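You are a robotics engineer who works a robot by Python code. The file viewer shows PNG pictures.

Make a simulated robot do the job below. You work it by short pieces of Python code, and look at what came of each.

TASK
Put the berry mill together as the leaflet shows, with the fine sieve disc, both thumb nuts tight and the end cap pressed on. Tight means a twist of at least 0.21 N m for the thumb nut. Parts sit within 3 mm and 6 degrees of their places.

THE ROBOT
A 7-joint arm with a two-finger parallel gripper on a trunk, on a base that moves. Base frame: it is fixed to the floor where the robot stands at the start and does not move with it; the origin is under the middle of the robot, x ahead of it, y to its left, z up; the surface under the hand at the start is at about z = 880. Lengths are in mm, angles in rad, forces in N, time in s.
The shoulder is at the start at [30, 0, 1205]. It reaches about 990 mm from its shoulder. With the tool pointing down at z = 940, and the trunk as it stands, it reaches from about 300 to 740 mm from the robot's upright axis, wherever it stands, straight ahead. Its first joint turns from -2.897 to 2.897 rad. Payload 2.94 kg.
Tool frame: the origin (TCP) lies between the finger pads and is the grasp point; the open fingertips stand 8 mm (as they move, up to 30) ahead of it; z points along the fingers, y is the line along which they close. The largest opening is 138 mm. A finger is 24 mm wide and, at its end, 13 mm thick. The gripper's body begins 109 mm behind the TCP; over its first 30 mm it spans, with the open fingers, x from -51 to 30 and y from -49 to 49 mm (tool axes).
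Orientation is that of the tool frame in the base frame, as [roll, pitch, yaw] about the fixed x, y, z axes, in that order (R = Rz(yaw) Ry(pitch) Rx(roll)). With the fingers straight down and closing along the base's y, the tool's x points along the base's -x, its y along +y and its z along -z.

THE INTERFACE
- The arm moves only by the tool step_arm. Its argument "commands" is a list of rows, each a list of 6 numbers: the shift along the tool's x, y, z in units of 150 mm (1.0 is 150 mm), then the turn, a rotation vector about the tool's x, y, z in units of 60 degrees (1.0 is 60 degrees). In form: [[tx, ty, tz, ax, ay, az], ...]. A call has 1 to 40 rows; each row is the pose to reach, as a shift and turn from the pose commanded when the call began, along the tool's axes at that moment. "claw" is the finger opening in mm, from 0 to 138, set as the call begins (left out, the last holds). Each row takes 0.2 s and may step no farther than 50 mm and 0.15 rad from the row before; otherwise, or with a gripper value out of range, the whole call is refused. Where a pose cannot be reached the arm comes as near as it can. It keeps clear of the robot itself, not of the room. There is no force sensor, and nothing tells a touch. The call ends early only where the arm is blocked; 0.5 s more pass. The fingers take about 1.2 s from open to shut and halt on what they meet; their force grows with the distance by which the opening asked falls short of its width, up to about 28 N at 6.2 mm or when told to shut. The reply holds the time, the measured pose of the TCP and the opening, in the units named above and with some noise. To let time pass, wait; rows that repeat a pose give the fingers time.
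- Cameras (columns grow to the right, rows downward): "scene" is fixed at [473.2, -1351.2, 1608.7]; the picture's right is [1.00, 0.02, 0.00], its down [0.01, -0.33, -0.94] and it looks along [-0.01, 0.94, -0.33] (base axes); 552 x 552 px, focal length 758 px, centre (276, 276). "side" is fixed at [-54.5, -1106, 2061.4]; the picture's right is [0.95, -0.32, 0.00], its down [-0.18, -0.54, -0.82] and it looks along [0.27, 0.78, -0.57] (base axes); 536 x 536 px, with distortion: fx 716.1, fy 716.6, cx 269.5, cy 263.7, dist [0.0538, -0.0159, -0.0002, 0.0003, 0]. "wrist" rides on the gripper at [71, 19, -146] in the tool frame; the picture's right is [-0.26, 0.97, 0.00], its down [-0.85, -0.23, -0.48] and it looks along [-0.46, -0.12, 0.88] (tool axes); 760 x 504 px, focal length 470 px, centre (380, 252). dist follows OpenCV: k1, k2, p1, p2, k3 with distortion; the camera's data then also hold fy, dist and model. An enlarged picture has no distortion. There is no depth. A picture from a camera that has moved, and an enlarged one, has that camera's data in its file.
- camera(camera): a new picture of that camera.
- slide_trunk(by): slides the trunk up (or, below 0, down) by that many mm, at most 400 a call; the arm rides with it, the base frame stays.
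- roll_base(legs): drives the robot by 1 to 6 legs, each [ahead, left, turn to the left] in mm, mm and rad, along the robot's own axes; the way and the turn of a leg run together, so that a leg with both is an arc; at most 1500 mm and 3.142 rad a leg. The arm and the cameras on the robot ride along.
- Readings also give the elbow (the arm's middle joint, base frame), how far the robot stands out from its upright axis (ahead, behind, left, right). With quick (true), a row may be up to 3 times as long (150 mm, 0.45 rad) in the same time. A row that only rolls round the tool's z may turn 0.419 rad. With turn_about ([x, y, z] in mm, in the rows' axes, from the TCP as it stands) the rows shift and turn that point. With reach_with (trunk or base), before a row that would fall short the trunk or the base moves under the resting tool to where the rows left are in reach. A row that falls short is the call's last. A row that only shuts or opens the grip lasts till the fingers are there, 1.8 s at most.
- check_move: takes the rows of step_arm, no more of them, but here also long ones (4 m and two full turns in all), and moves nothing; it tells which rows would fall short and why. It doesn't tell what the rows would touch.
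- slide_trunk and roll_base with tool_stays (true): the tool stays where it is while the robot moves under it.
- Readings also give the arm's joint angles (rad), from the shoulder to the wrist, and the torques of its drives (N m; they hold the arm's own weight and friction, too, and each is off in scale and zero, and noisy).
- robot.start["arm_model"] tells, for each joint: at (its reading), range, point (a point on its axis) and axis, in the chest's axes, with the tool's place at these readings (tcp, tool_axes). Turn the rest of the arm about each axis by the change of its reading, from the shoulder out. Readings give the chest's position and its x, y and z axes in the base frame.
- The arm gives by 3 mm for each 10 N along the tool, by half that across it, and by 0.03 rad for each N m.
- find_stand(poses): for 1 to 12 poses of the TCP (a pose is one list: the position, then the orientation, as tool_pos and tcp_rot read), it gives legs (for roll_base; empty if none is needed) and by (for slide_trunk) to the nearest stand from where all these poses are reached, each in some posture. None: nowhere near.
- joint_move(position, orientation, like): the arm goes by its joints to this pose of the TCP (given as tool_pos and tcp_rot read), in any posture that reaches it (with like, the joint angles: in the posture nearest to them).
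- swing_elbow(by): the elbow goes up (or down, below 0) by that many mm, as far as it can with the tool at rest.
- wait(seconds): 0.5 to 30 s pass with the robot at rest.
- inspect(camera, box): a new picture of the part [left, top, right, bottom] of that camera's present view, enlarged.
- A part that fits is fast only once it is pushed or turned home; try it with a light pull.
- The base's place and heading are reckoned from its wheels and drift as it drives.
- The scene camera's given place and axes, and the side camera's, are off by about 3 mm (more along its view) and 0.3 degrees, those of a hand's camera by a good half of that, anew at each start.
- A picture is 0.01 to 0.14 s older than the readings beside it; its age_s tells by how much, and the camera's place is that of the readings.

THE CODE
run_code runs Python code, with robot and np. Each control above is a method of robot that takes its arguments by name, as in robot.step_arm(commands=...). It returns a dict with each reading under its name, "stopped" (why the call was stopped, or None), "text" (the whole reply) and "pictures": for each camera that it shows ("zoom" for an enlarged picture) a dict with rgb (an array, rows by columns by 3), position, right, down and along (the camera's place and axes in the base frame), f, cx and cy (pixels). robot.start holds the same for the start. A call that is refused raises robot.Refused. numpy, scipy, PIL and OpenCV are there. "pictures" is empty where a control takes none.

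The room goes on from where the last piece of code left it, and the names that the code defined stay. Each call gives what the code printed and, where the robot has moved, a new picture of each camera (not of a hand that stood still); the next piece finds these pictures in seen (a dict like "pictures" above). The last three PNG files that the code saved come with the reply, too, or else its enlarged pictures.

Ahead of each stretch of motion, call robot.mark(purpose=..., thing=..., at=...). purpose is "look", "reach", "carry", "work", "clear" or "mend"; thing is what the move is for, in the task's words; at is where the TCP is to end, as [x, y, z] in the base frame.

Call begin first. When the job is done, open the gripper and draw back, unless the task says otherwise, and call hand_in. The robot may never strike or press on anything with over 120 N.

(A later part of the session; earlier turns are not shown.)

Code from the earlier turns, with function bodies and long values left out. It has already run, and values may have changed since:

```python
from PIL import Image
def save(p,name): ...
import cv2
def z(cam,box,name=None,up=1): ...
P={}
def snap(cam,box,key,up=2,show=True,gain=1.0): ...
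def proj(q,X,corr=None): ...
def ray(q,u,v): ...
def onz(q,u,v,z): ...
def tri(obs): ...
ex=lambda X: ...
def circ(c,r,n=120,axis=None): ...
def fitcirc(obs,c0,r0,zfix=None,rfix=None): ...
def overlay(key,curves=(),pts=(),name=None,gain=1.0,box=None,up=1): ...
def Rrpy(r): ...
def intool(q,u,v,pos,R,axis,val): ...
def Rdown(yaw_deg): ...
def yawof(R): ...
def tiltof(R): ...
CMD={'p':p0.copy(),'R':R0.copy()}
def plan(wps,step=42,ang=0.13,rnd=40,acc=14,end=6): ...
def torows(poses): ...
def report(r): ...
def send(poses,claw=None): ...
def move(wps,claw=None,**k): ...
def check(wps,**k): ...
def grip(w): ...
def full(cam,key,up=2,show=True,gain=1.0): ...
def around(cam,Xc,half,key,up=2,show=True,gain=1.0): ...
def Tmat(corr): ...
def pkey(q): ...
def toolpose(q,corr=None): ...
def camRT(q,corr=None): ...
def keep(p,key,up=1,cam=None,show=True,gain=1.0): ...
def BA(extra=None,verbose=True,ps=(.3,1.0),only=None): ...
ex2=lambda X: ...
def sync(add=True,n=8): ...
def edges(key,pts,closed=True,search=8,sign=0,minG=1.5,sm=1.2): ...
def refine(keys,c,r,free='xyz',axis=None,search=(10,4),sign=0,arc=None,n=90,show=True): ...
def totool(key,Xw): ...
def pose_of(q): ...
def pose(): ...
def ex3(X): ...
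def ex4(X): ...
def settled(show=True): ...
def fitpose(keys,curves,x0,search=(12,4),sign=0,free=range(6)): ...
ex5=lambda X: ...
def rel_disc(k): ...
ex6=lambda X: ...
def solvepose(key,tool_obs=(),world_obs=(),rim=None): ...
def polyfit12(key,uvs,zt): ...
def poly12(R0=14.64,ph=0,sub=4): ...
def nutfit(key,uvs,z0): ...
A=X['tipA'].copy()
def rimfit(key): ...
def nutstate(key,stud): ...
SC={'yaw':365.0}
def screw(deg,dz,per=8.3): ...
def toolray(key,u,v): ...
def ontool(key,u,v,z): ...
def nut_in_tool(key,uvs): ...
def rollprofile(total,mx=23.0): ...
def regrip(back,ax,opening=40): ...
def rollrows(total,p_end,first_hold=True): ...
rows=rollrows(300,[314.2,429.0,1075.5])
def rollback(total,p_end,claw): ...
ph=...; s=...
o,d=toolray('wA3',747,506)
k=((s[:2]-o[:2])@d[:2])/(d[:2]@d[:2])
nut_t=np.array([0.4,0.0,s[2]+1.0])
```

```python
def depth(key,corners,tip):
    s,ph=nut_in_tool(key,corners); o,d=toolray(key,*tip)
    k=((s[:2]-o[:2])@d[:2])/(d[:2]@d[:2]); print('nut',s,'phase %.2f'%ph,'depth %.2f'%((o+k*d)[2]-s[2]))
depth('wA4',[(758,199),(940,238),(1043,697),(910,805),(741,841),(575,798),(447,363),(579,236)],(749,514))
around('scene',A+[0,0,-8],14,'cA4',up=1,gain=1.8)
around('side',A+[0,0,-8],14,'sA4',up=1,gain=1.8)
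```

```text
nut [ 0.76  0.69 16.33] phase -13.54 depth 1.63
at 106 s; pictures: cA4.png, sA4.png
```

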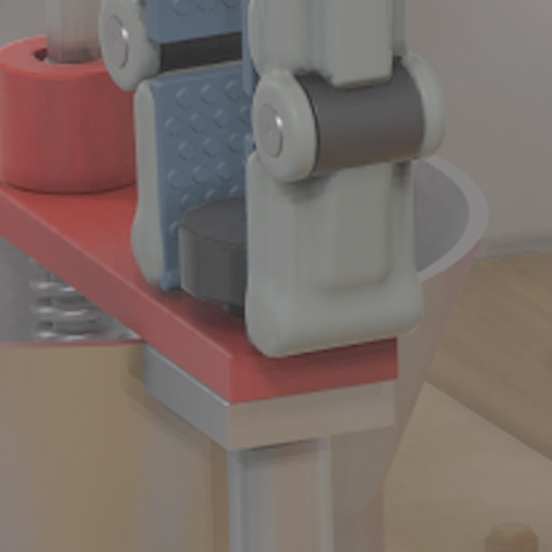

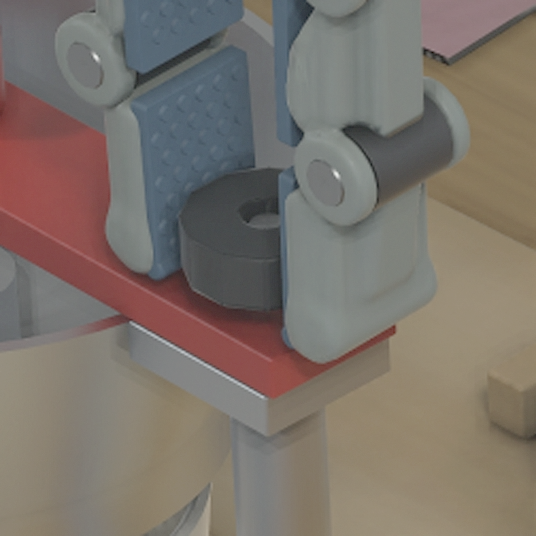

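```python
def snug(step=20,lim=0.13,maxn=7,pitch=1.5):
    for i in range(maxn):
        r=screw(step,-pitch*step/360)
        tq=r['joint torques'][6]
        if r['stopped'] or abs(tq)>lim: break
        if r["joints allow a turn about the tool's z of"][0]<np.radians(step+15): print('stroke out'); break
    return tq
snug()
nutstate('n1e',A); snap('wrist',[330,160,440,270],'wA5')
```

```text
t 107.1 stop None pos [ 314.9  429.7 1074.2] yaw 190.06 tilt [ 2.25 -1.22] w 29.0 | err [-0.09  0.63 -0.32] [-1.22 -2.25  1.06]
   q [-0.59  0.35 -0.26  1.88  0.11  0.92  0.12] tau [  1.15 -15.41  -4.03 -10.1   -0.44  -0.48   0.04] chest [-135.6, 259.8, 1204.6]
   yaw cmd 190.0 [3.665, -4.014]
t 108.0 stop None pos [ 314.9  429.6 1074.2] yaw 170.11 tilt [-0.79 -4.52] w 29.0 | err [-0.09  0.67 -0.23] [-4.52  0.79  1.94]
   q [-0.64  0.36 -0.32  1.88  0.13  0.93  0.44] tau [  0.84 -15.58  -4.5   -9.33  -0.45  -0.58   0.05] chest [-135.6, 259.8, 1204.6]
   yaw cmd 170.0 [3.316, -4.363]
t 109.1 stop None pos [ 314.9  429.5 1074.1] yaw 150.00 tilt [-2.66 -2.61] w 29.0 | err [-0.05  0.7  -0.25] [-2.61  2.66  0.01]
   q [-0.69  0.37 -0.38  1.88  0.16  0.93  0.77] tau [  1.24 -16.26  -4.92  -9.88  -0.47  -0.63   0.02] chest [-135.4, 259.9, 1204.6]
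   yaw cmd 150.0 [2.967, -4.712]
t 110.0 stop None pos [ 314.8  429.3 1074. ] yaw 130.41 tilt [-3.5  -2.98] w 29.0 | err [-0.06  0.61 -0.27] [-2.96  3.51  7.07]
   q [-0.74  0.38 -0.44  1.88  0.19  0.94  1.09] tau [  1.14 -16.06  -5.16 -10.35  -0.34  -0.61  -0.03] chest [-135.4, 259.9, 1204.6]
   yaw cmd 130.0 [2.618, -5.061]
t 110.9 stop None pos [ 315.1  428.7 1074.1] yaw 110.29 tilt [-3.02 -2.18] w 29.0 | err [ 0.36  0.08 -0.08] [-2.18  3.03  5.14]
   q [-0.82  0.39 -0.54  1.88  0.24  0.94  1.39] tau [  0.05 -14.44  -3.92  -9.12  -0.1   -0.03  -0.01] chest [-135.2, 259.5, 1204.9]
   yaw cmd 110.0 [2.269, -5.411]
t 111.8 stop None pos [ 314.9  428.7 1074.1] yaw 90.07 tilt [0.59 1.  ] w 29.0 | err [ 0.3  0.1 -0. ] [ 1.   -0.59  1.2 ]
   q [-0.87  0.4  -0.6   1.88  0.28  0.94  1.71] tau [  1.37 -15.96  -5.74  -8.42  -0.35  -0.22   0.04] chest [-135.3, 259.9, 1204.8]
   yaw cmd 90.0 [1.92, -5.76]
t 112.7 stop None pos [ 314.8  428.7 1074. ] yaw 70.07 tilt [-0.22  1.14] w 29.0 | err [ 0.34  0.08 -0.02] [1.14 0.22 1.27]
   q [-0.93  0.42 -0.67  1.88  0.32  0.95  2.03] tau [  1.09 -15.2   -6.52 -10.04  -0.35  -0.71   0.06] chest [-135.5, 259.9, 1204.8]
   yaw cmd 70.0 [1.571, -6.109]
   nut bottom-stud xy [-0.09  0.15] gap to bridge 0.34 inl 39 yaw 70.0
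at 113 s; pictures: scene, wrist, side, wA5.png
```

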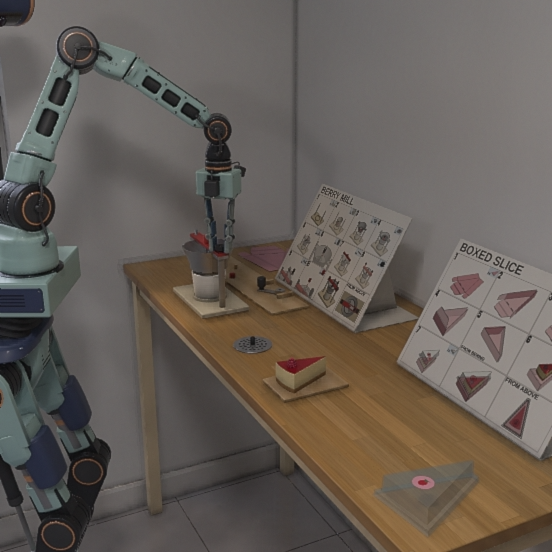

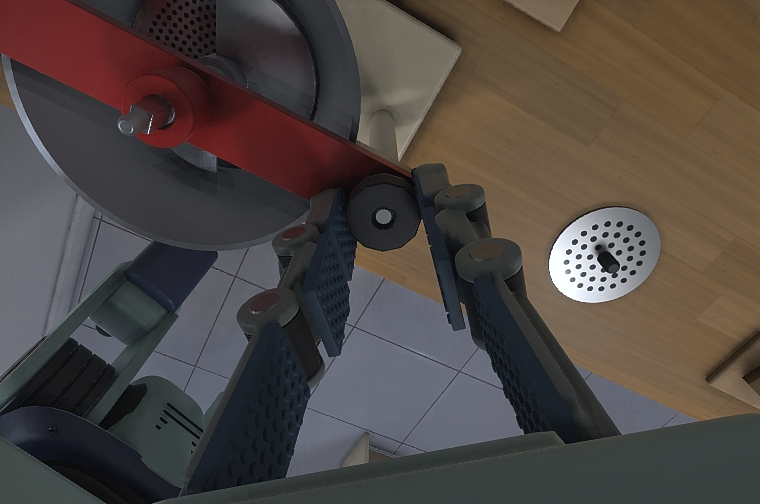

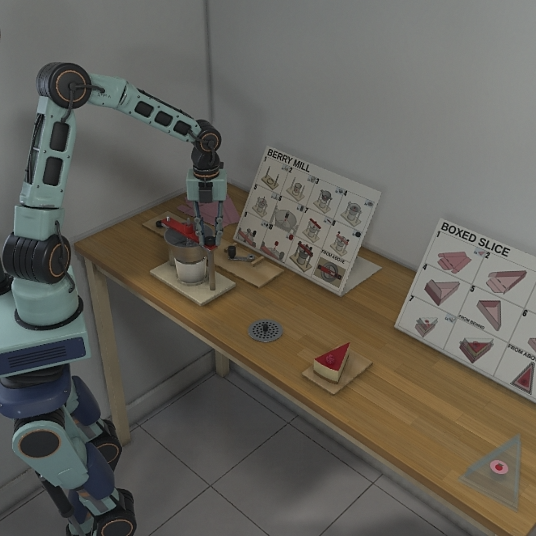

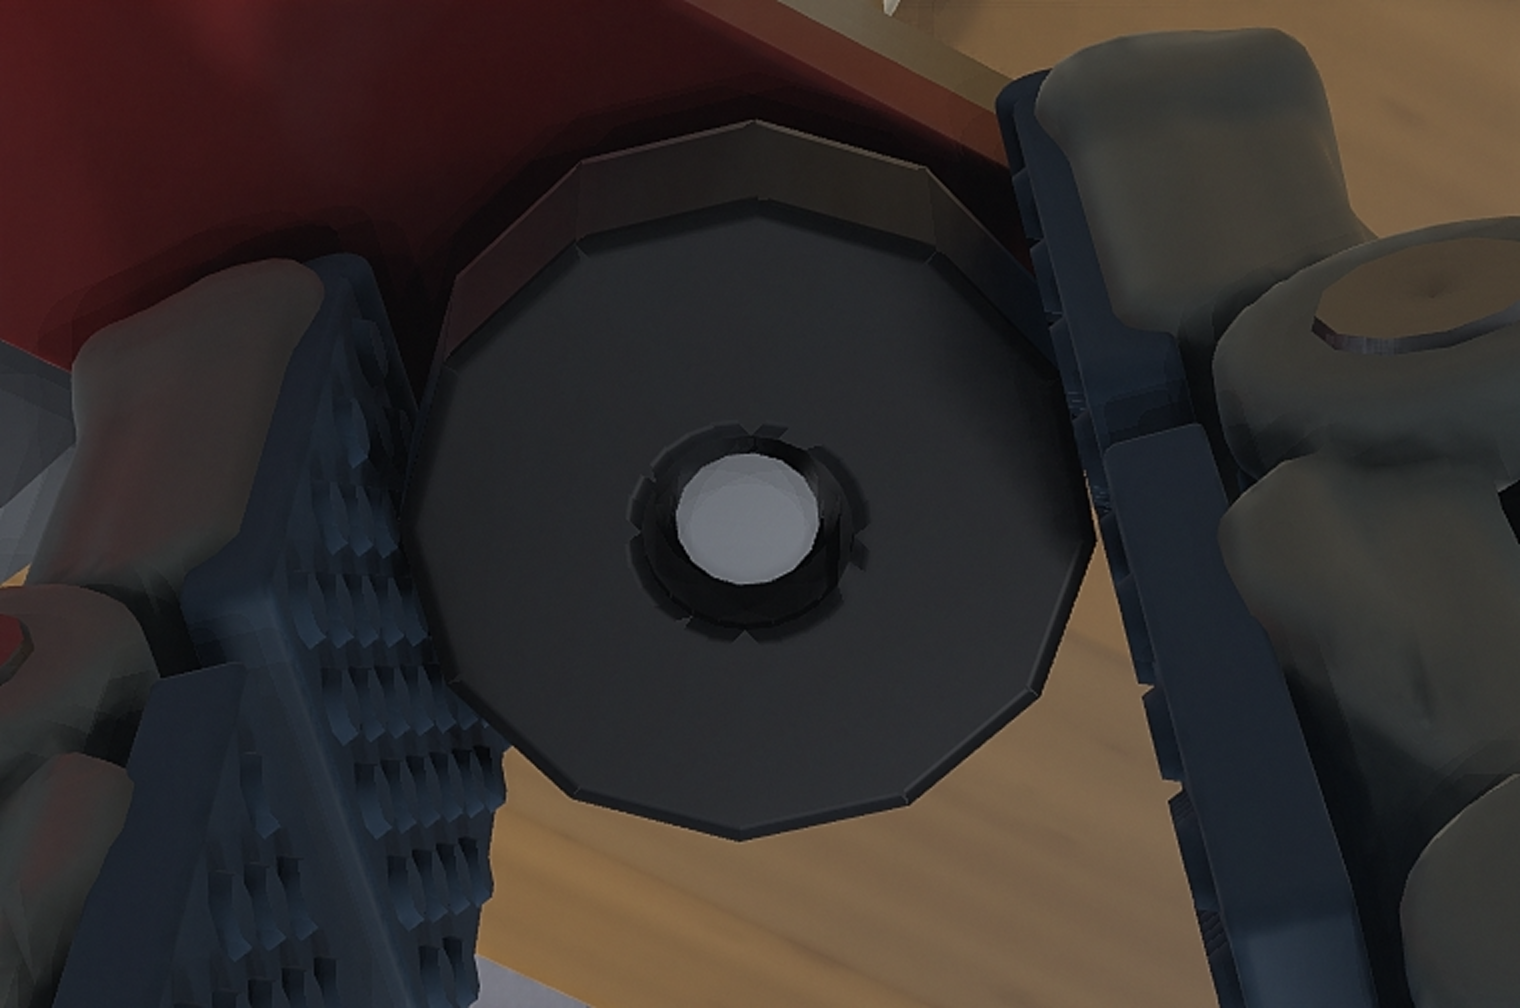

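```python
depth('wA5',[(758,198),(940,237),(1043,696),(910,805),(741,841),(575,798),(447,362),(579,236),(1097,540),(446,685)],(748,518.5))
around('scene',A+[0,0,-8],14,'cA5',up=1,gain=1.8)
around('side',A+[0,0,-8],14,'sA5',up=1,gain=1.8)
ims=[]
for k in ['cA2','cA5']:
    im=P[k]['rgb'][170:360,150:340]; im=(255*(im/255.)**(1/2.0)).astype(np.uint8)
    ims.append(cv2.resize(im,None,fx=3.5,fy=3.5,interpolation=cv2.INTER_CUBIC))
Image.fromarray(np.hstack(ims)).save('cmp.png')
```

```text
nut [ 0.76  0.56 16.39] phase -13.54 depth 1.19
at 113 s; pictures: cA5.png, sA5.png, cmp.png
```

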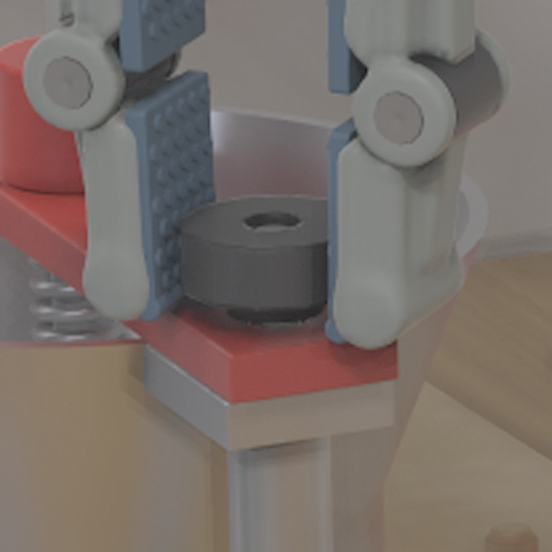

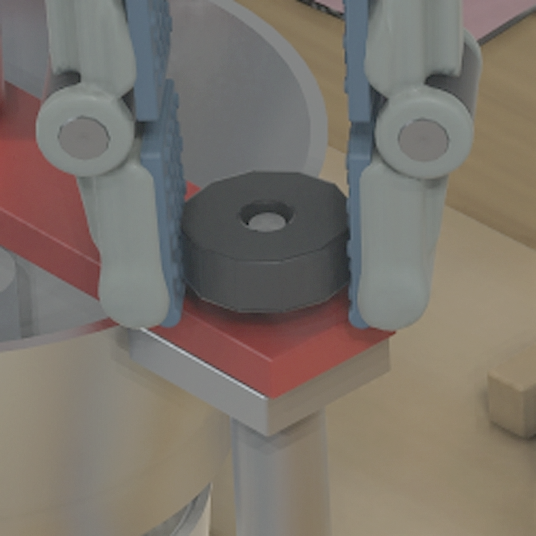

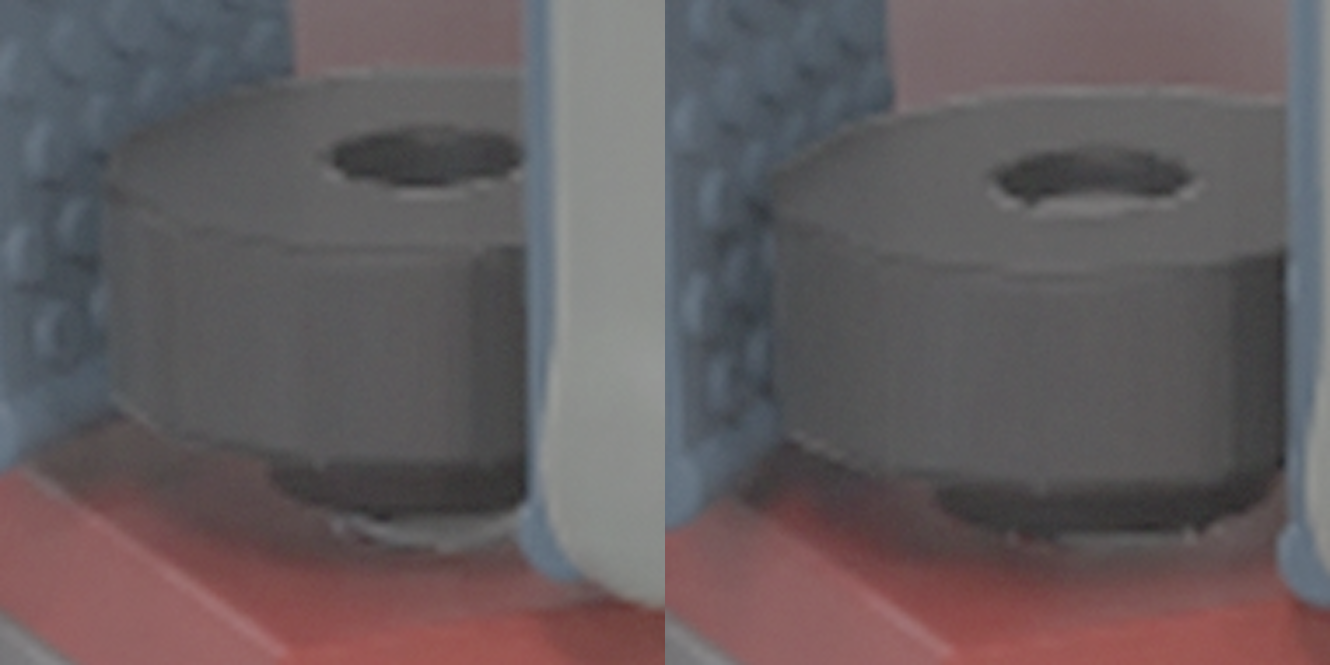

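```python
r=screw(60,-0.2)
if abs(r['joint torques'][6])<0.13 and not r['stopped']:
    pe=np.array([314.3,428.9,SC['ax'][2]+0.9])
    rows=rollrows(360,pe); c=robot.check_move(commands=rows)['text']; print(c)
    if 'every row' in c:
        robot.mark(purpose='reach',thing='first thumb nut',at=[float(v) for v in pe])
        rollback(360,pe,42)
        settled(); snap('wrist',[330,160,440,270],'wA6')
```

```text
t 115.2 stop None pos [ 316.1  429.4 1073.5] yaw 9.80 tilt [3.84 1.26] w 29.0 | err [ 1.89  0.47 -0.32] [ 1.27 -3.84 -3.53]
   q [-1.13  0.51 -0.95  1.89  0.5   1.    2.94] tau [  0.03 -16.6   -7.6  -10.13   0.09  -0.44  -0.09] chest [-135.1, 258.5, 1204.9]
   yaw cmd 10.0 [0.524, -6.283]
every row is in reach
t 120.2 stop None pos [ 315.2  428.4 1073.9] yaw 9.97 tilt [-3.06  0.06] w 41.7 | err [ 0.9  -0.5  -0.82] [ 0.06  3.06 -0.53]
   q [-0.14  0.36  0.29  1.88 -0.13  0.93 -2.83] tau [ -0.1  -15.61   1.1   -8.88  -0.02  -0.26  -0.02] chest [-135.3, 258.3, 1204.5]
   settled [ 314.86  428.16 1075.03] yaw 9.90 tilt [-3.3  -1.32] err [ 0.56 -0.74  0.32] [-1.32  3.29 -1.77]
at 120 s; pictures: scene, wrist, side, wA6.png
```

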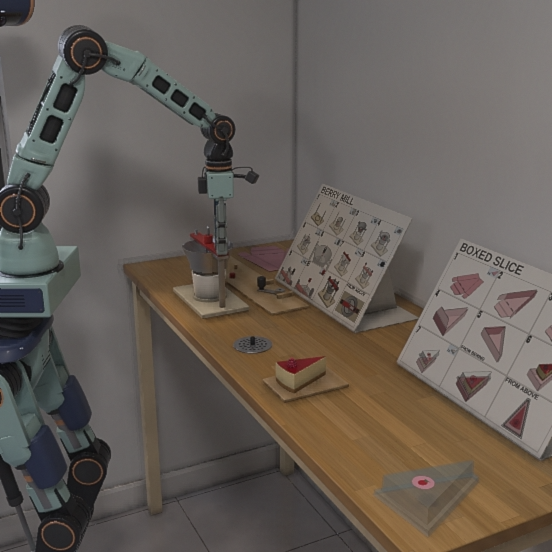

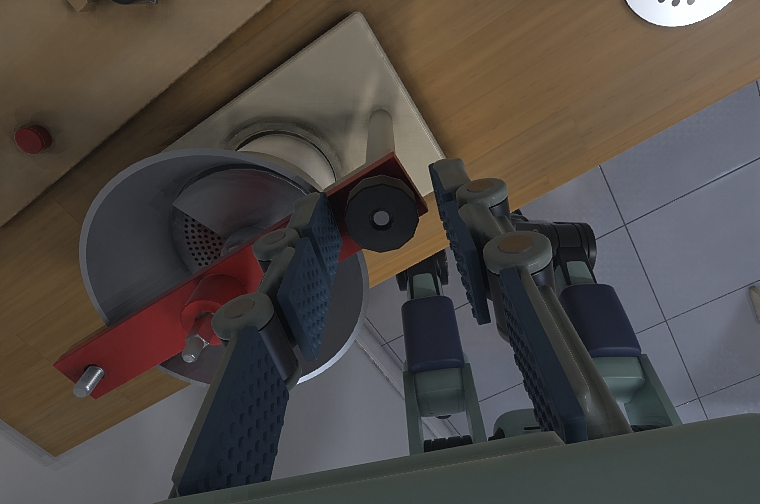

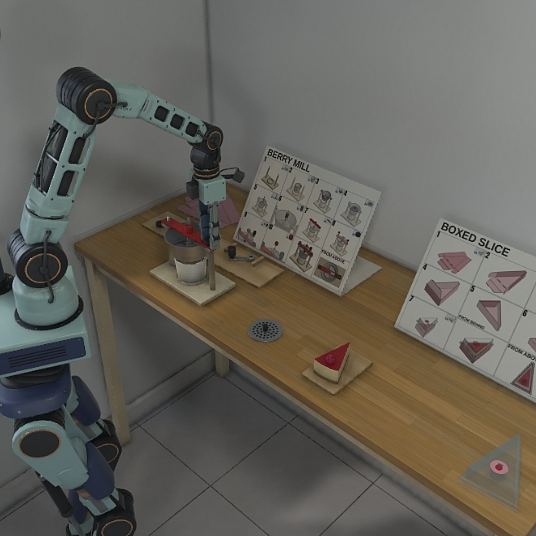

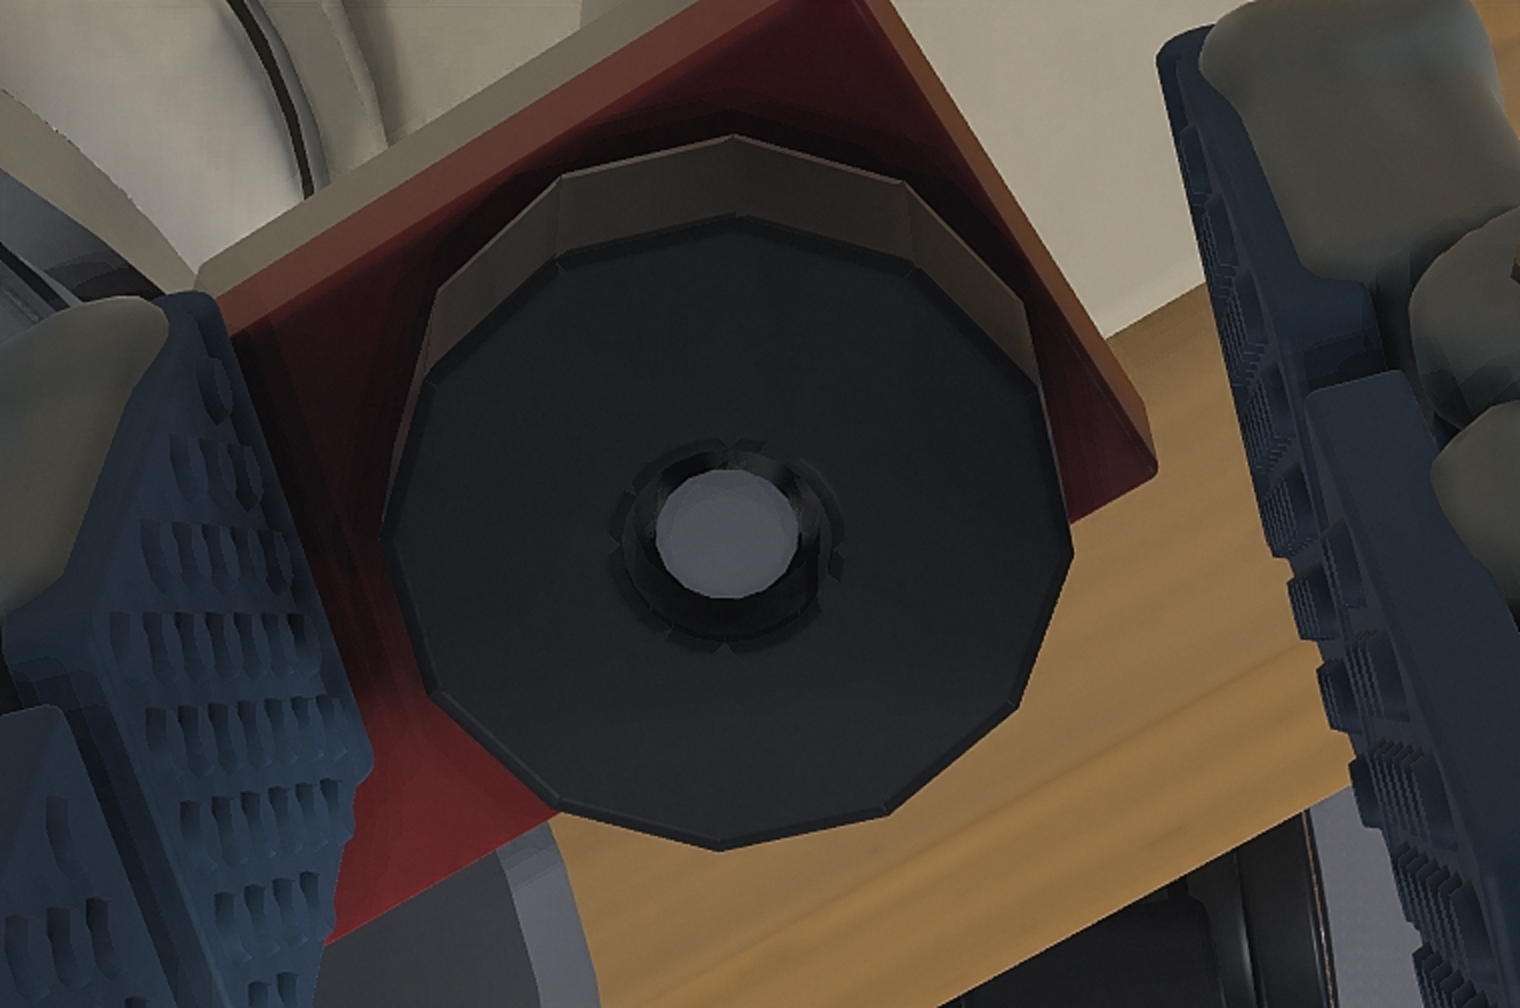

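```python
depth('wA6',[(735,212),(917,252),(1038,388),(1074,552),(1019,708),(888,815),(720,851),(557,808),(428,695),(381,538),(426,376),(556,252)],(727,533))
robot.mark(purpose='work',thing='first thumb nut',at=[314.2,429.0,1074.6])
send([(CMD['p']+[-0.2,0.2,1.2],CMD['R'])])
grip(0)
nut_t=np.array([0.2,0.0,18.5])
SC['ax']=CMD['p']+CMD['R']@np.array([nut_t[0],nut_t[1],0])
r=screw(60,-0.2)
if abs(r['joint torques'][6])<0.13: r=screw(35,-0.12)
if abs(r['joint torques'][6])<0.13: r=screw(35,-0.12)
snap('wrist',[330,160,440,270],'wA7')
around('scene',A+[0,0,-8],14,'cA7',up=1,gain=1.8)
```

```text
nut [-0.02 -0.56 17.49] phase -13.61 depth 0.95
t 120.7 stop None pos [ 314.9  428.2 1076.1] yaw 9.97 tilt [-3.06  0.06] w 41.7 | err [ 0.8  -0.9   0.18] [ 0.06  3.06 -0.53]
   q [-0.14  0.36  0.29  1.87 -0.13  0.93 -2.82] tau [ -0.14 -15.95   1.43  -8.71  -0.04  -0.09   0.08] chest [-135.4, 258.3, 1204.5]
t 121.5 stop None pos [ 314.8  428.3 1076.1] yaw 9.97 tilt [-3.06  0.06] w 29.0 | err [ 0.7  -0.8   0.18] [ 0.06  3.06 -0.53]
   q [-0.14  0.36  0.29  1.87 -0.13  0.93 -2.82] tau [  0.59 -16.13   0.6   -8.45  -0.07  -0.05  -0.06] chest [-135.4, 258.5, 1204.5]
t 123.5 stop None pos [ 314.7  428.1 1075.9] yaw 310.04 tilt [-5.45 -0.66] w 29.0 | err [ 0.53 -1.19  0.18] [-0.66  5.45  0.67]
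   q [-0.28  0.35  0.12  1.87 -0.05  0.93 -1.84] tau [  0.12 -15.07  -0.25  -7.37  -0.05  -0.19  -0.02] chest [-135.6, 258.3, 1204.6]
   yaw cmd 310.0 [5.76, -1.92]
t 124.8 stop None pos [ 314.6  428.  1075.7] yaw 274.97 tilt [-1.67  0.86] w 29.0 | err [ 0.32 -1.33  0.1 ] [ 0.86  1.67 -0.47]
   q [-0.4   0.34 -0.03  1.88  0.01  0.93 -1.29] tau [  0.09 -15.26  -0.85  -8.4   -0.14  -0.25  -0.05] chest [-134.7, 259.6, 1204.6]
   yaw cmd 275.0 [5.236, -2.618]
t 126.1 stop None pos [ 314.4  428.  1075.6] yaw 240.02 tilt [0.12 3.39] w 29.0 | err [ 0.   -1.31  0.12] [ 3.39 -0.12  0.4 ]
   q [-0.48  0.34 -0.13  1.88  0.06  0.92 -0.71] tau [  0.02 -15.66  -1.06  -8.4    0.02   0.01   0.  ] chest [-134.8, 259.5, 1204.6]
   yaw cmd 240.0 [4.538, -3.142]
at 126 s; pictures: scene, wrist, side, wA7.png, cA7.png
```

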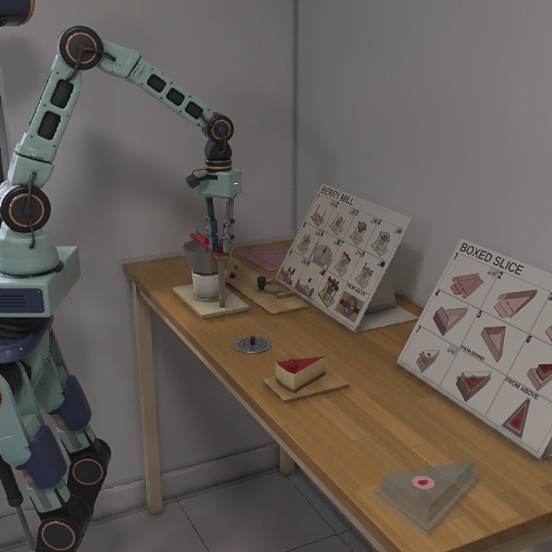

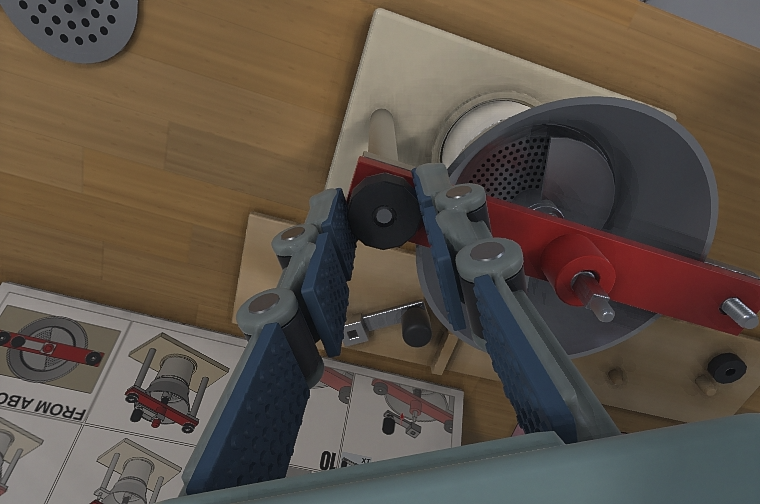

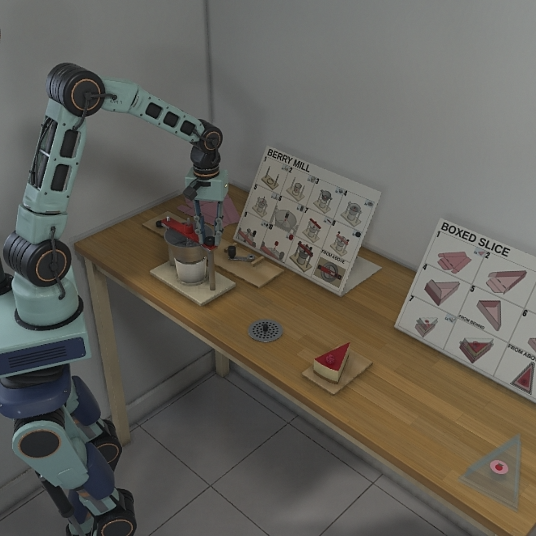

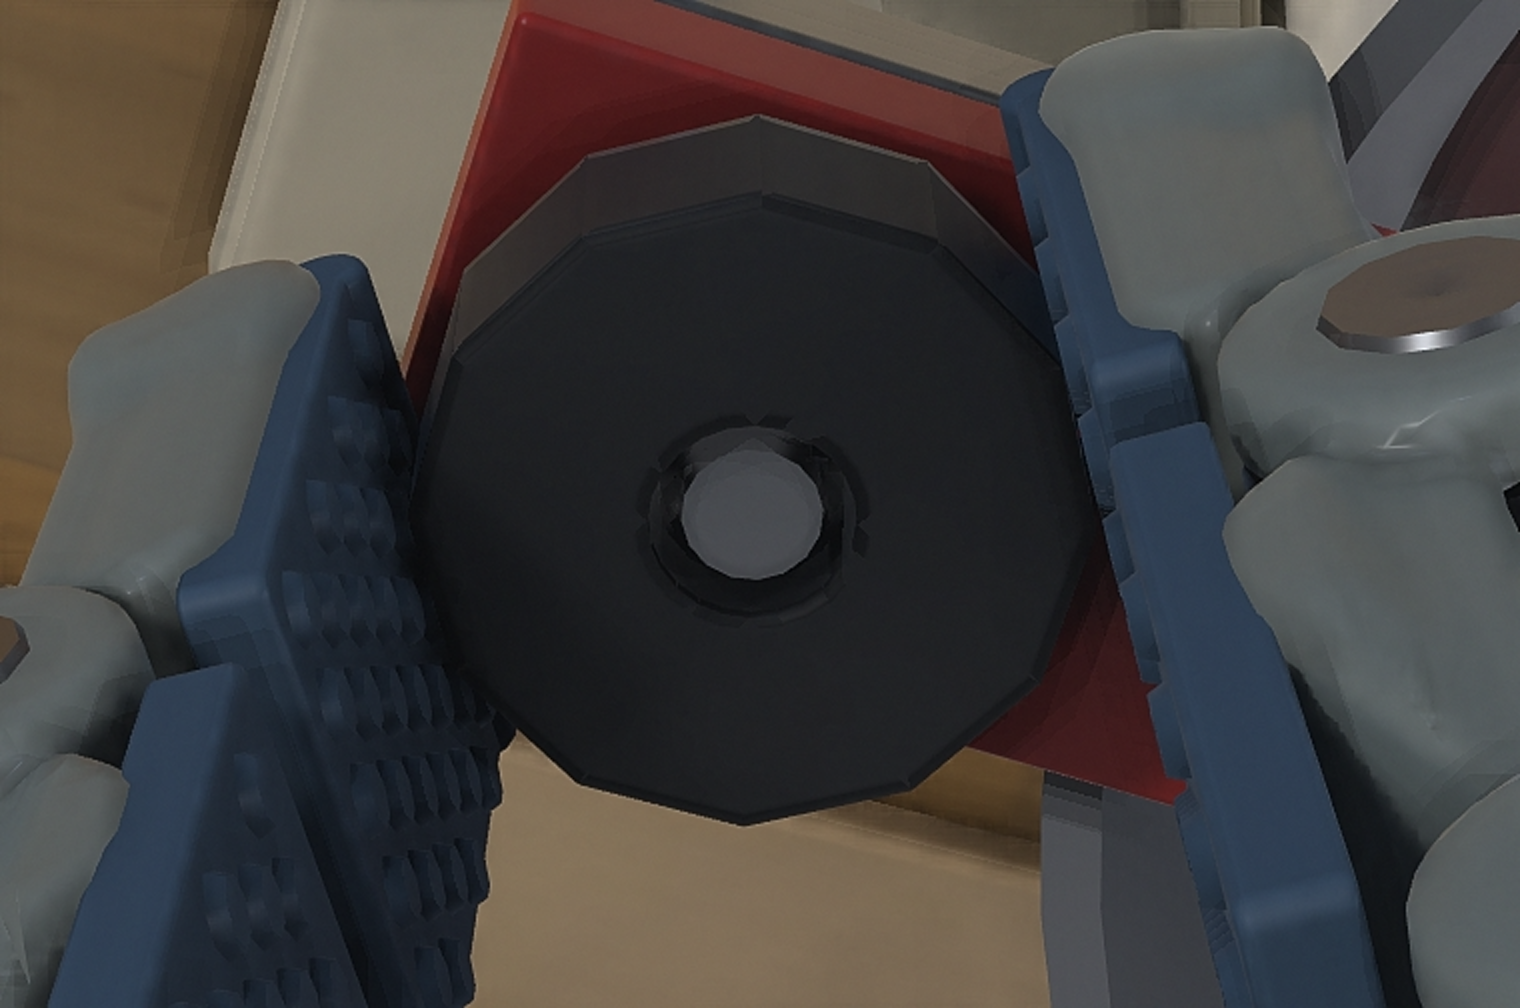

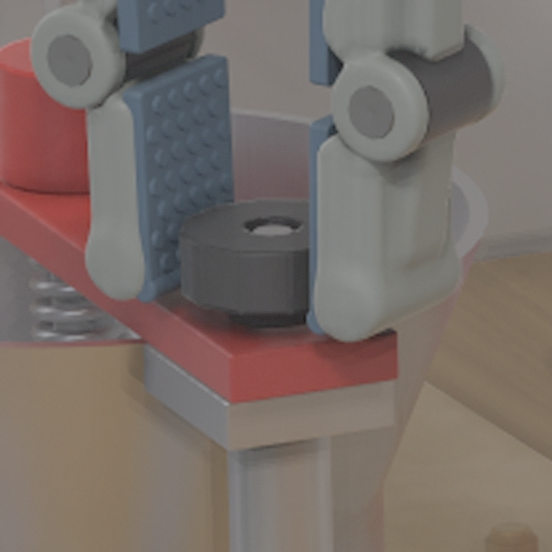

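```python
snug(step=30,lim=0.13,maxn=5,pitch=1.25)
snap('wrist',[330,160,440,270],'wA8')
around('scene',A+[0,0,-8],14,'cA8',up=1,gain=1.8)
```

```text
t 127.2 stop None pos [ 315.3  429.2 1074.8] yaw 210.06 tilt [0.43 3.25] w 29.0 | err [ 0.83 -0.03 -0.57] [ 3.25 -0.43  1.  ]
   q [-0.56  0.35 -0.21  1.88  0.09  0.92 -0.22] tau [  0.03 -15.46  -1.82  -8.71  -0.12  -0.07   0.07] chest [-134.8, 259.6, 1204.6]
   yaw cmd 210.0 [4.014, -3.665]
t 128.3 stop None pos [ 315.3  429.4 1074.7] yaw 179.85 tilt [2.   0.59] w 29.0 | err [ 0.8   0.27 -0.57] [ 0.59 -2.   -2.59]
   q [-0.63  0.36 -0.3   1.88  0.13  0.93  0.27] tau [  0.01 -13.82  -2.3   -8.86   0.    -0.58   0.03] chest [-135.2, 259.5, 1204.7]
   yaw cmd 180.0 [3.491, -4.189]
t 129.4 stop None pos [ 315.3  429.5 1074.6] yaw 150.06 tilt [-1.44  1.51] w 29.0 | err [ 0.83  0.47 -0.56] [1.51 1.44 1.01]
   q [-0.74  0.37 -0.43  1.88  0.2   0.93  0.74] tau [  0.87 -13.3   -3.53  -8.28  -0.32  -0.44   0.06] chest [-135.8, 259.4, 1205.1]
   yaw cmd 150.0 [2.967, -4.712]
t 130.6 stop None pos [ 315.4  429.5 1074.5] yaw 119.98 tilt [0.38 2.53] w 29.0 | err [ 1.    0.54 -0.56] [ 2.53 -0.38 -0.4 ]
   q [-0.81  0.39 -0.53  1.88  0.24  0.94  1.23] tau [  0.71 -14.36  -5.41  -8.23  -0.42  -0.16   0.05] chest [-134.5, 259.4, 1205.1]
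   yaw cmd 120.0 [2.443, -5.236]
t 131.7 stop None pos [ 315.5  429.6 1074.4] yaw 90.18 tilt [1.59 2.01] w 29.0 | err [ 1.2   0.67 -0.56] [ 2.   -1.59  3.2 ]
   q [-0.89  0.41 -0.63  1.88  0.29  0.95  1.7 ] tau [  1.2  -14.82  -5.34  -7.01  -0.24   0.03  -0.06] chest [-134.6, 259.5, 1205.1]
   yaw cmd 90.0 [1.92, -5.76]
at 132 s; pictures: scene, wrist, side, wA8.png, cA8.png
```

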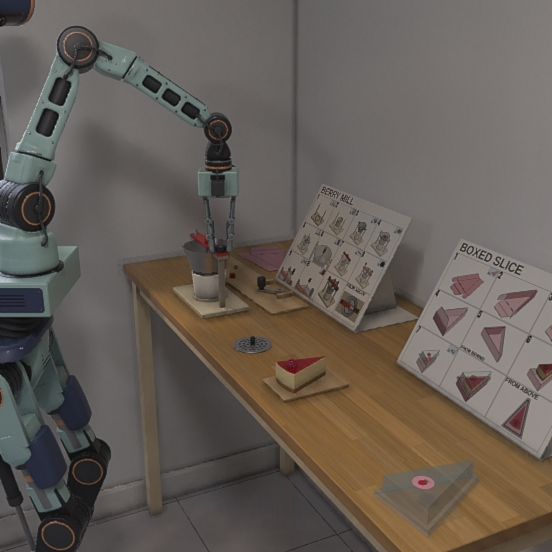

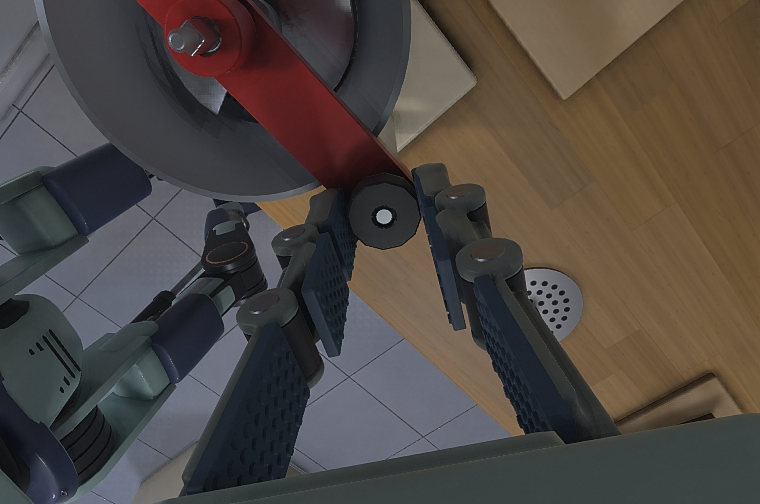

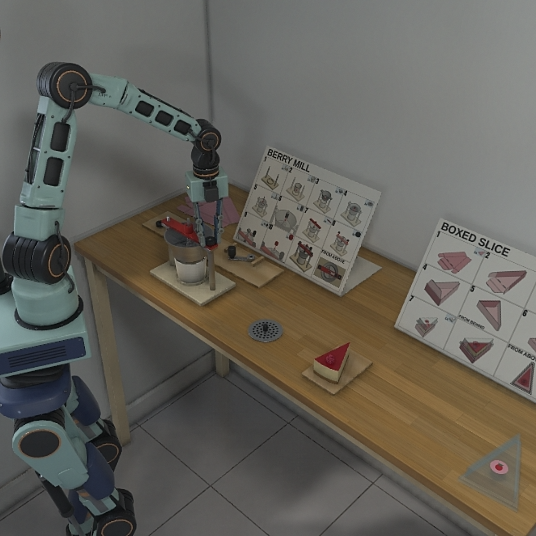

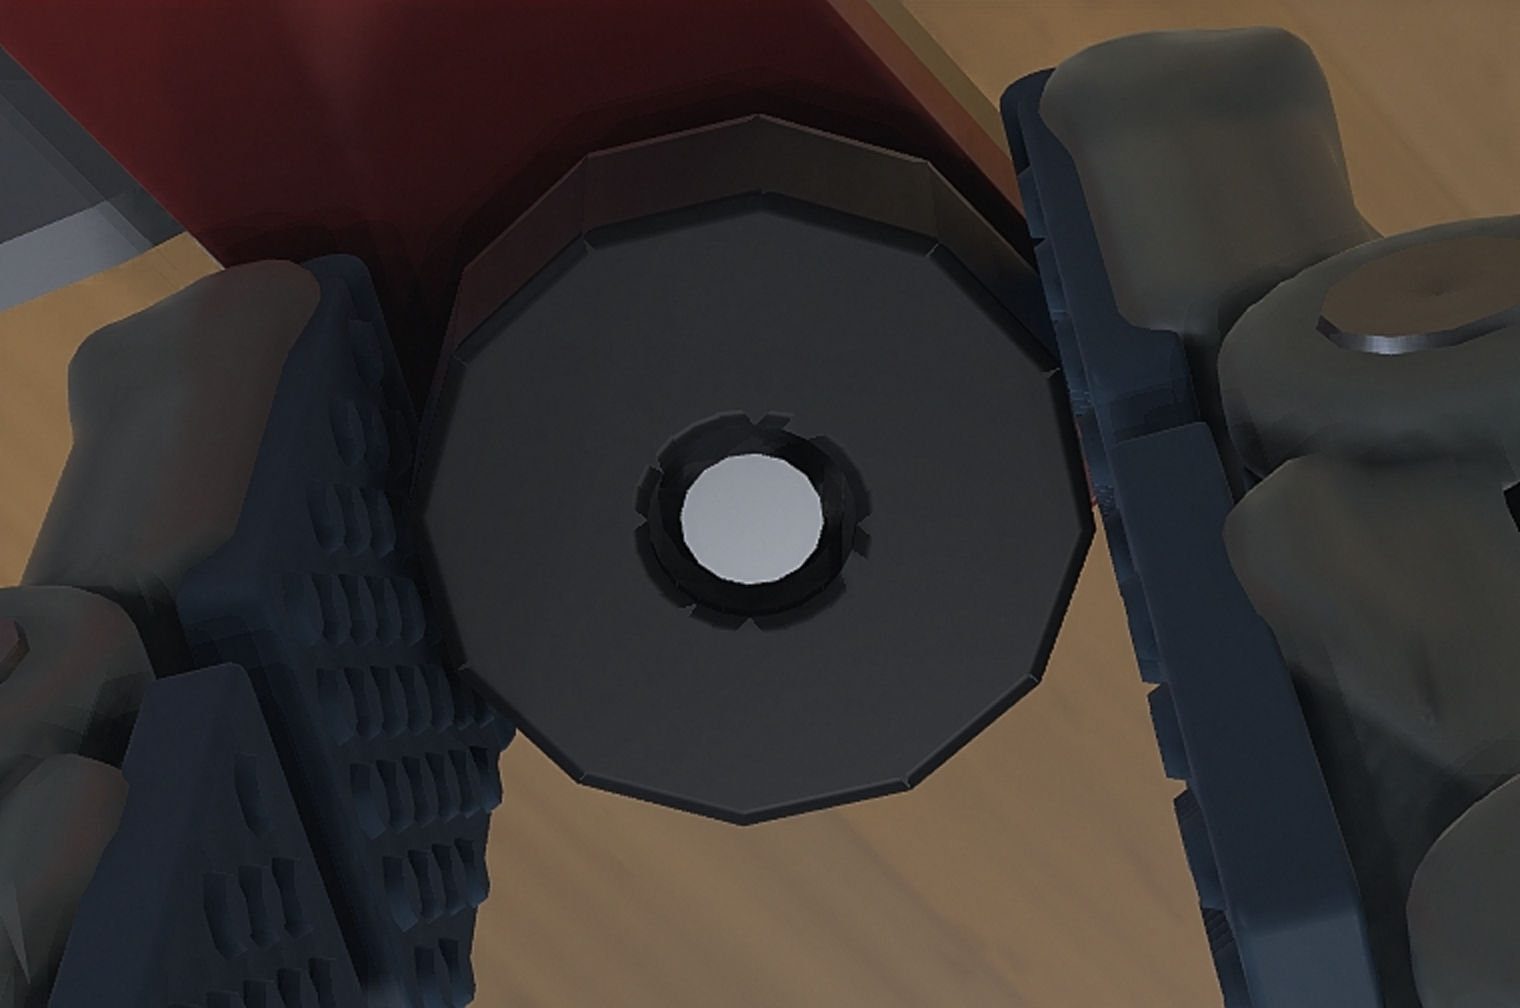

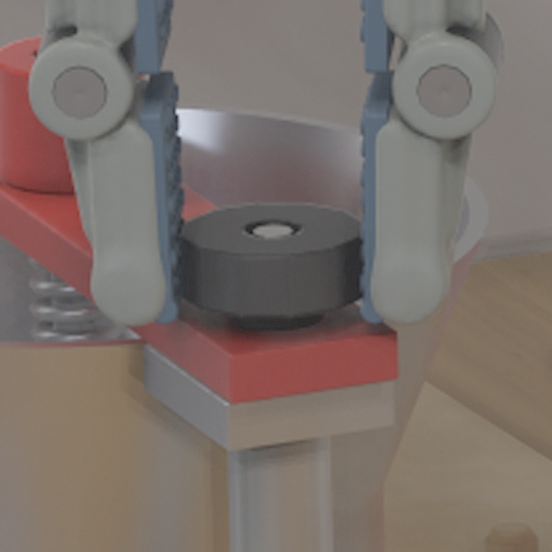

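```python
snug(step=26,lim=0.13,maxn=3,pitch=1.25)
snap('wrist',[330,160,440,270],'wA9')
around('scene',A+[0,0,-8],14,'cA9',up=1,gain=1.8)
```

```text
t 132.9 stop None pos [ 315.5  429.6 1074.3] yaw 63.94 tilt [2.31 1.1 ] w 29.0 | err [ 1.29  0.65 -0.57] [ 1.1  -2.31 -1.01]
   q [-0.96  0.43 -0.72  1.88  0.34  0.96  2.12] tau [  0.14 -14.02  -4.84  -8.35  -0.22  -0.02  -0.07] chest [-134.6, 259.1, 1205.1]
   yaw cmd 64.0 [1.396, -5.585]
t 134.1 stop None pos [ 314.   429.6 1074.4] yaw 38.10 tilt [3.57 3.55] w 29.0 | err [-0.14  0.59 -0.38] [ 3.55 -3.57  1.78]
   q [-1.06  0.47 -0.84  1.88  0.42  0.98  2.51] tau [ -0.06 -13.9   -5.69  -7.95  -0.02  -0.22  -0.01] chest [-134.6, 259.1, 1204.9]
   yaw cmd 38.0 [1.047, -6.283]
t 135.1 stop None pos [ 314.   429.6 1074.3] yaw 12.38 tilt [ 5.44 -1.46] w 29.0 | err [-0.1   0.51 -0.39] [-1.48 -5.43  6.55]
   q [-1.13  0.5  -0.95  1.88  0.48  1.    2.9 ] tau [  0.69 -12.75  -7.53  -7.51  -0.28  -0.18   0.  ] chest [-134.6, 259.5, 1204.9]
   yaw cmd 12.0 [0.524, -6.283]
stroke out
at 135 s; pictures: scene, wrist, side, wA9.png, cA9.png
```

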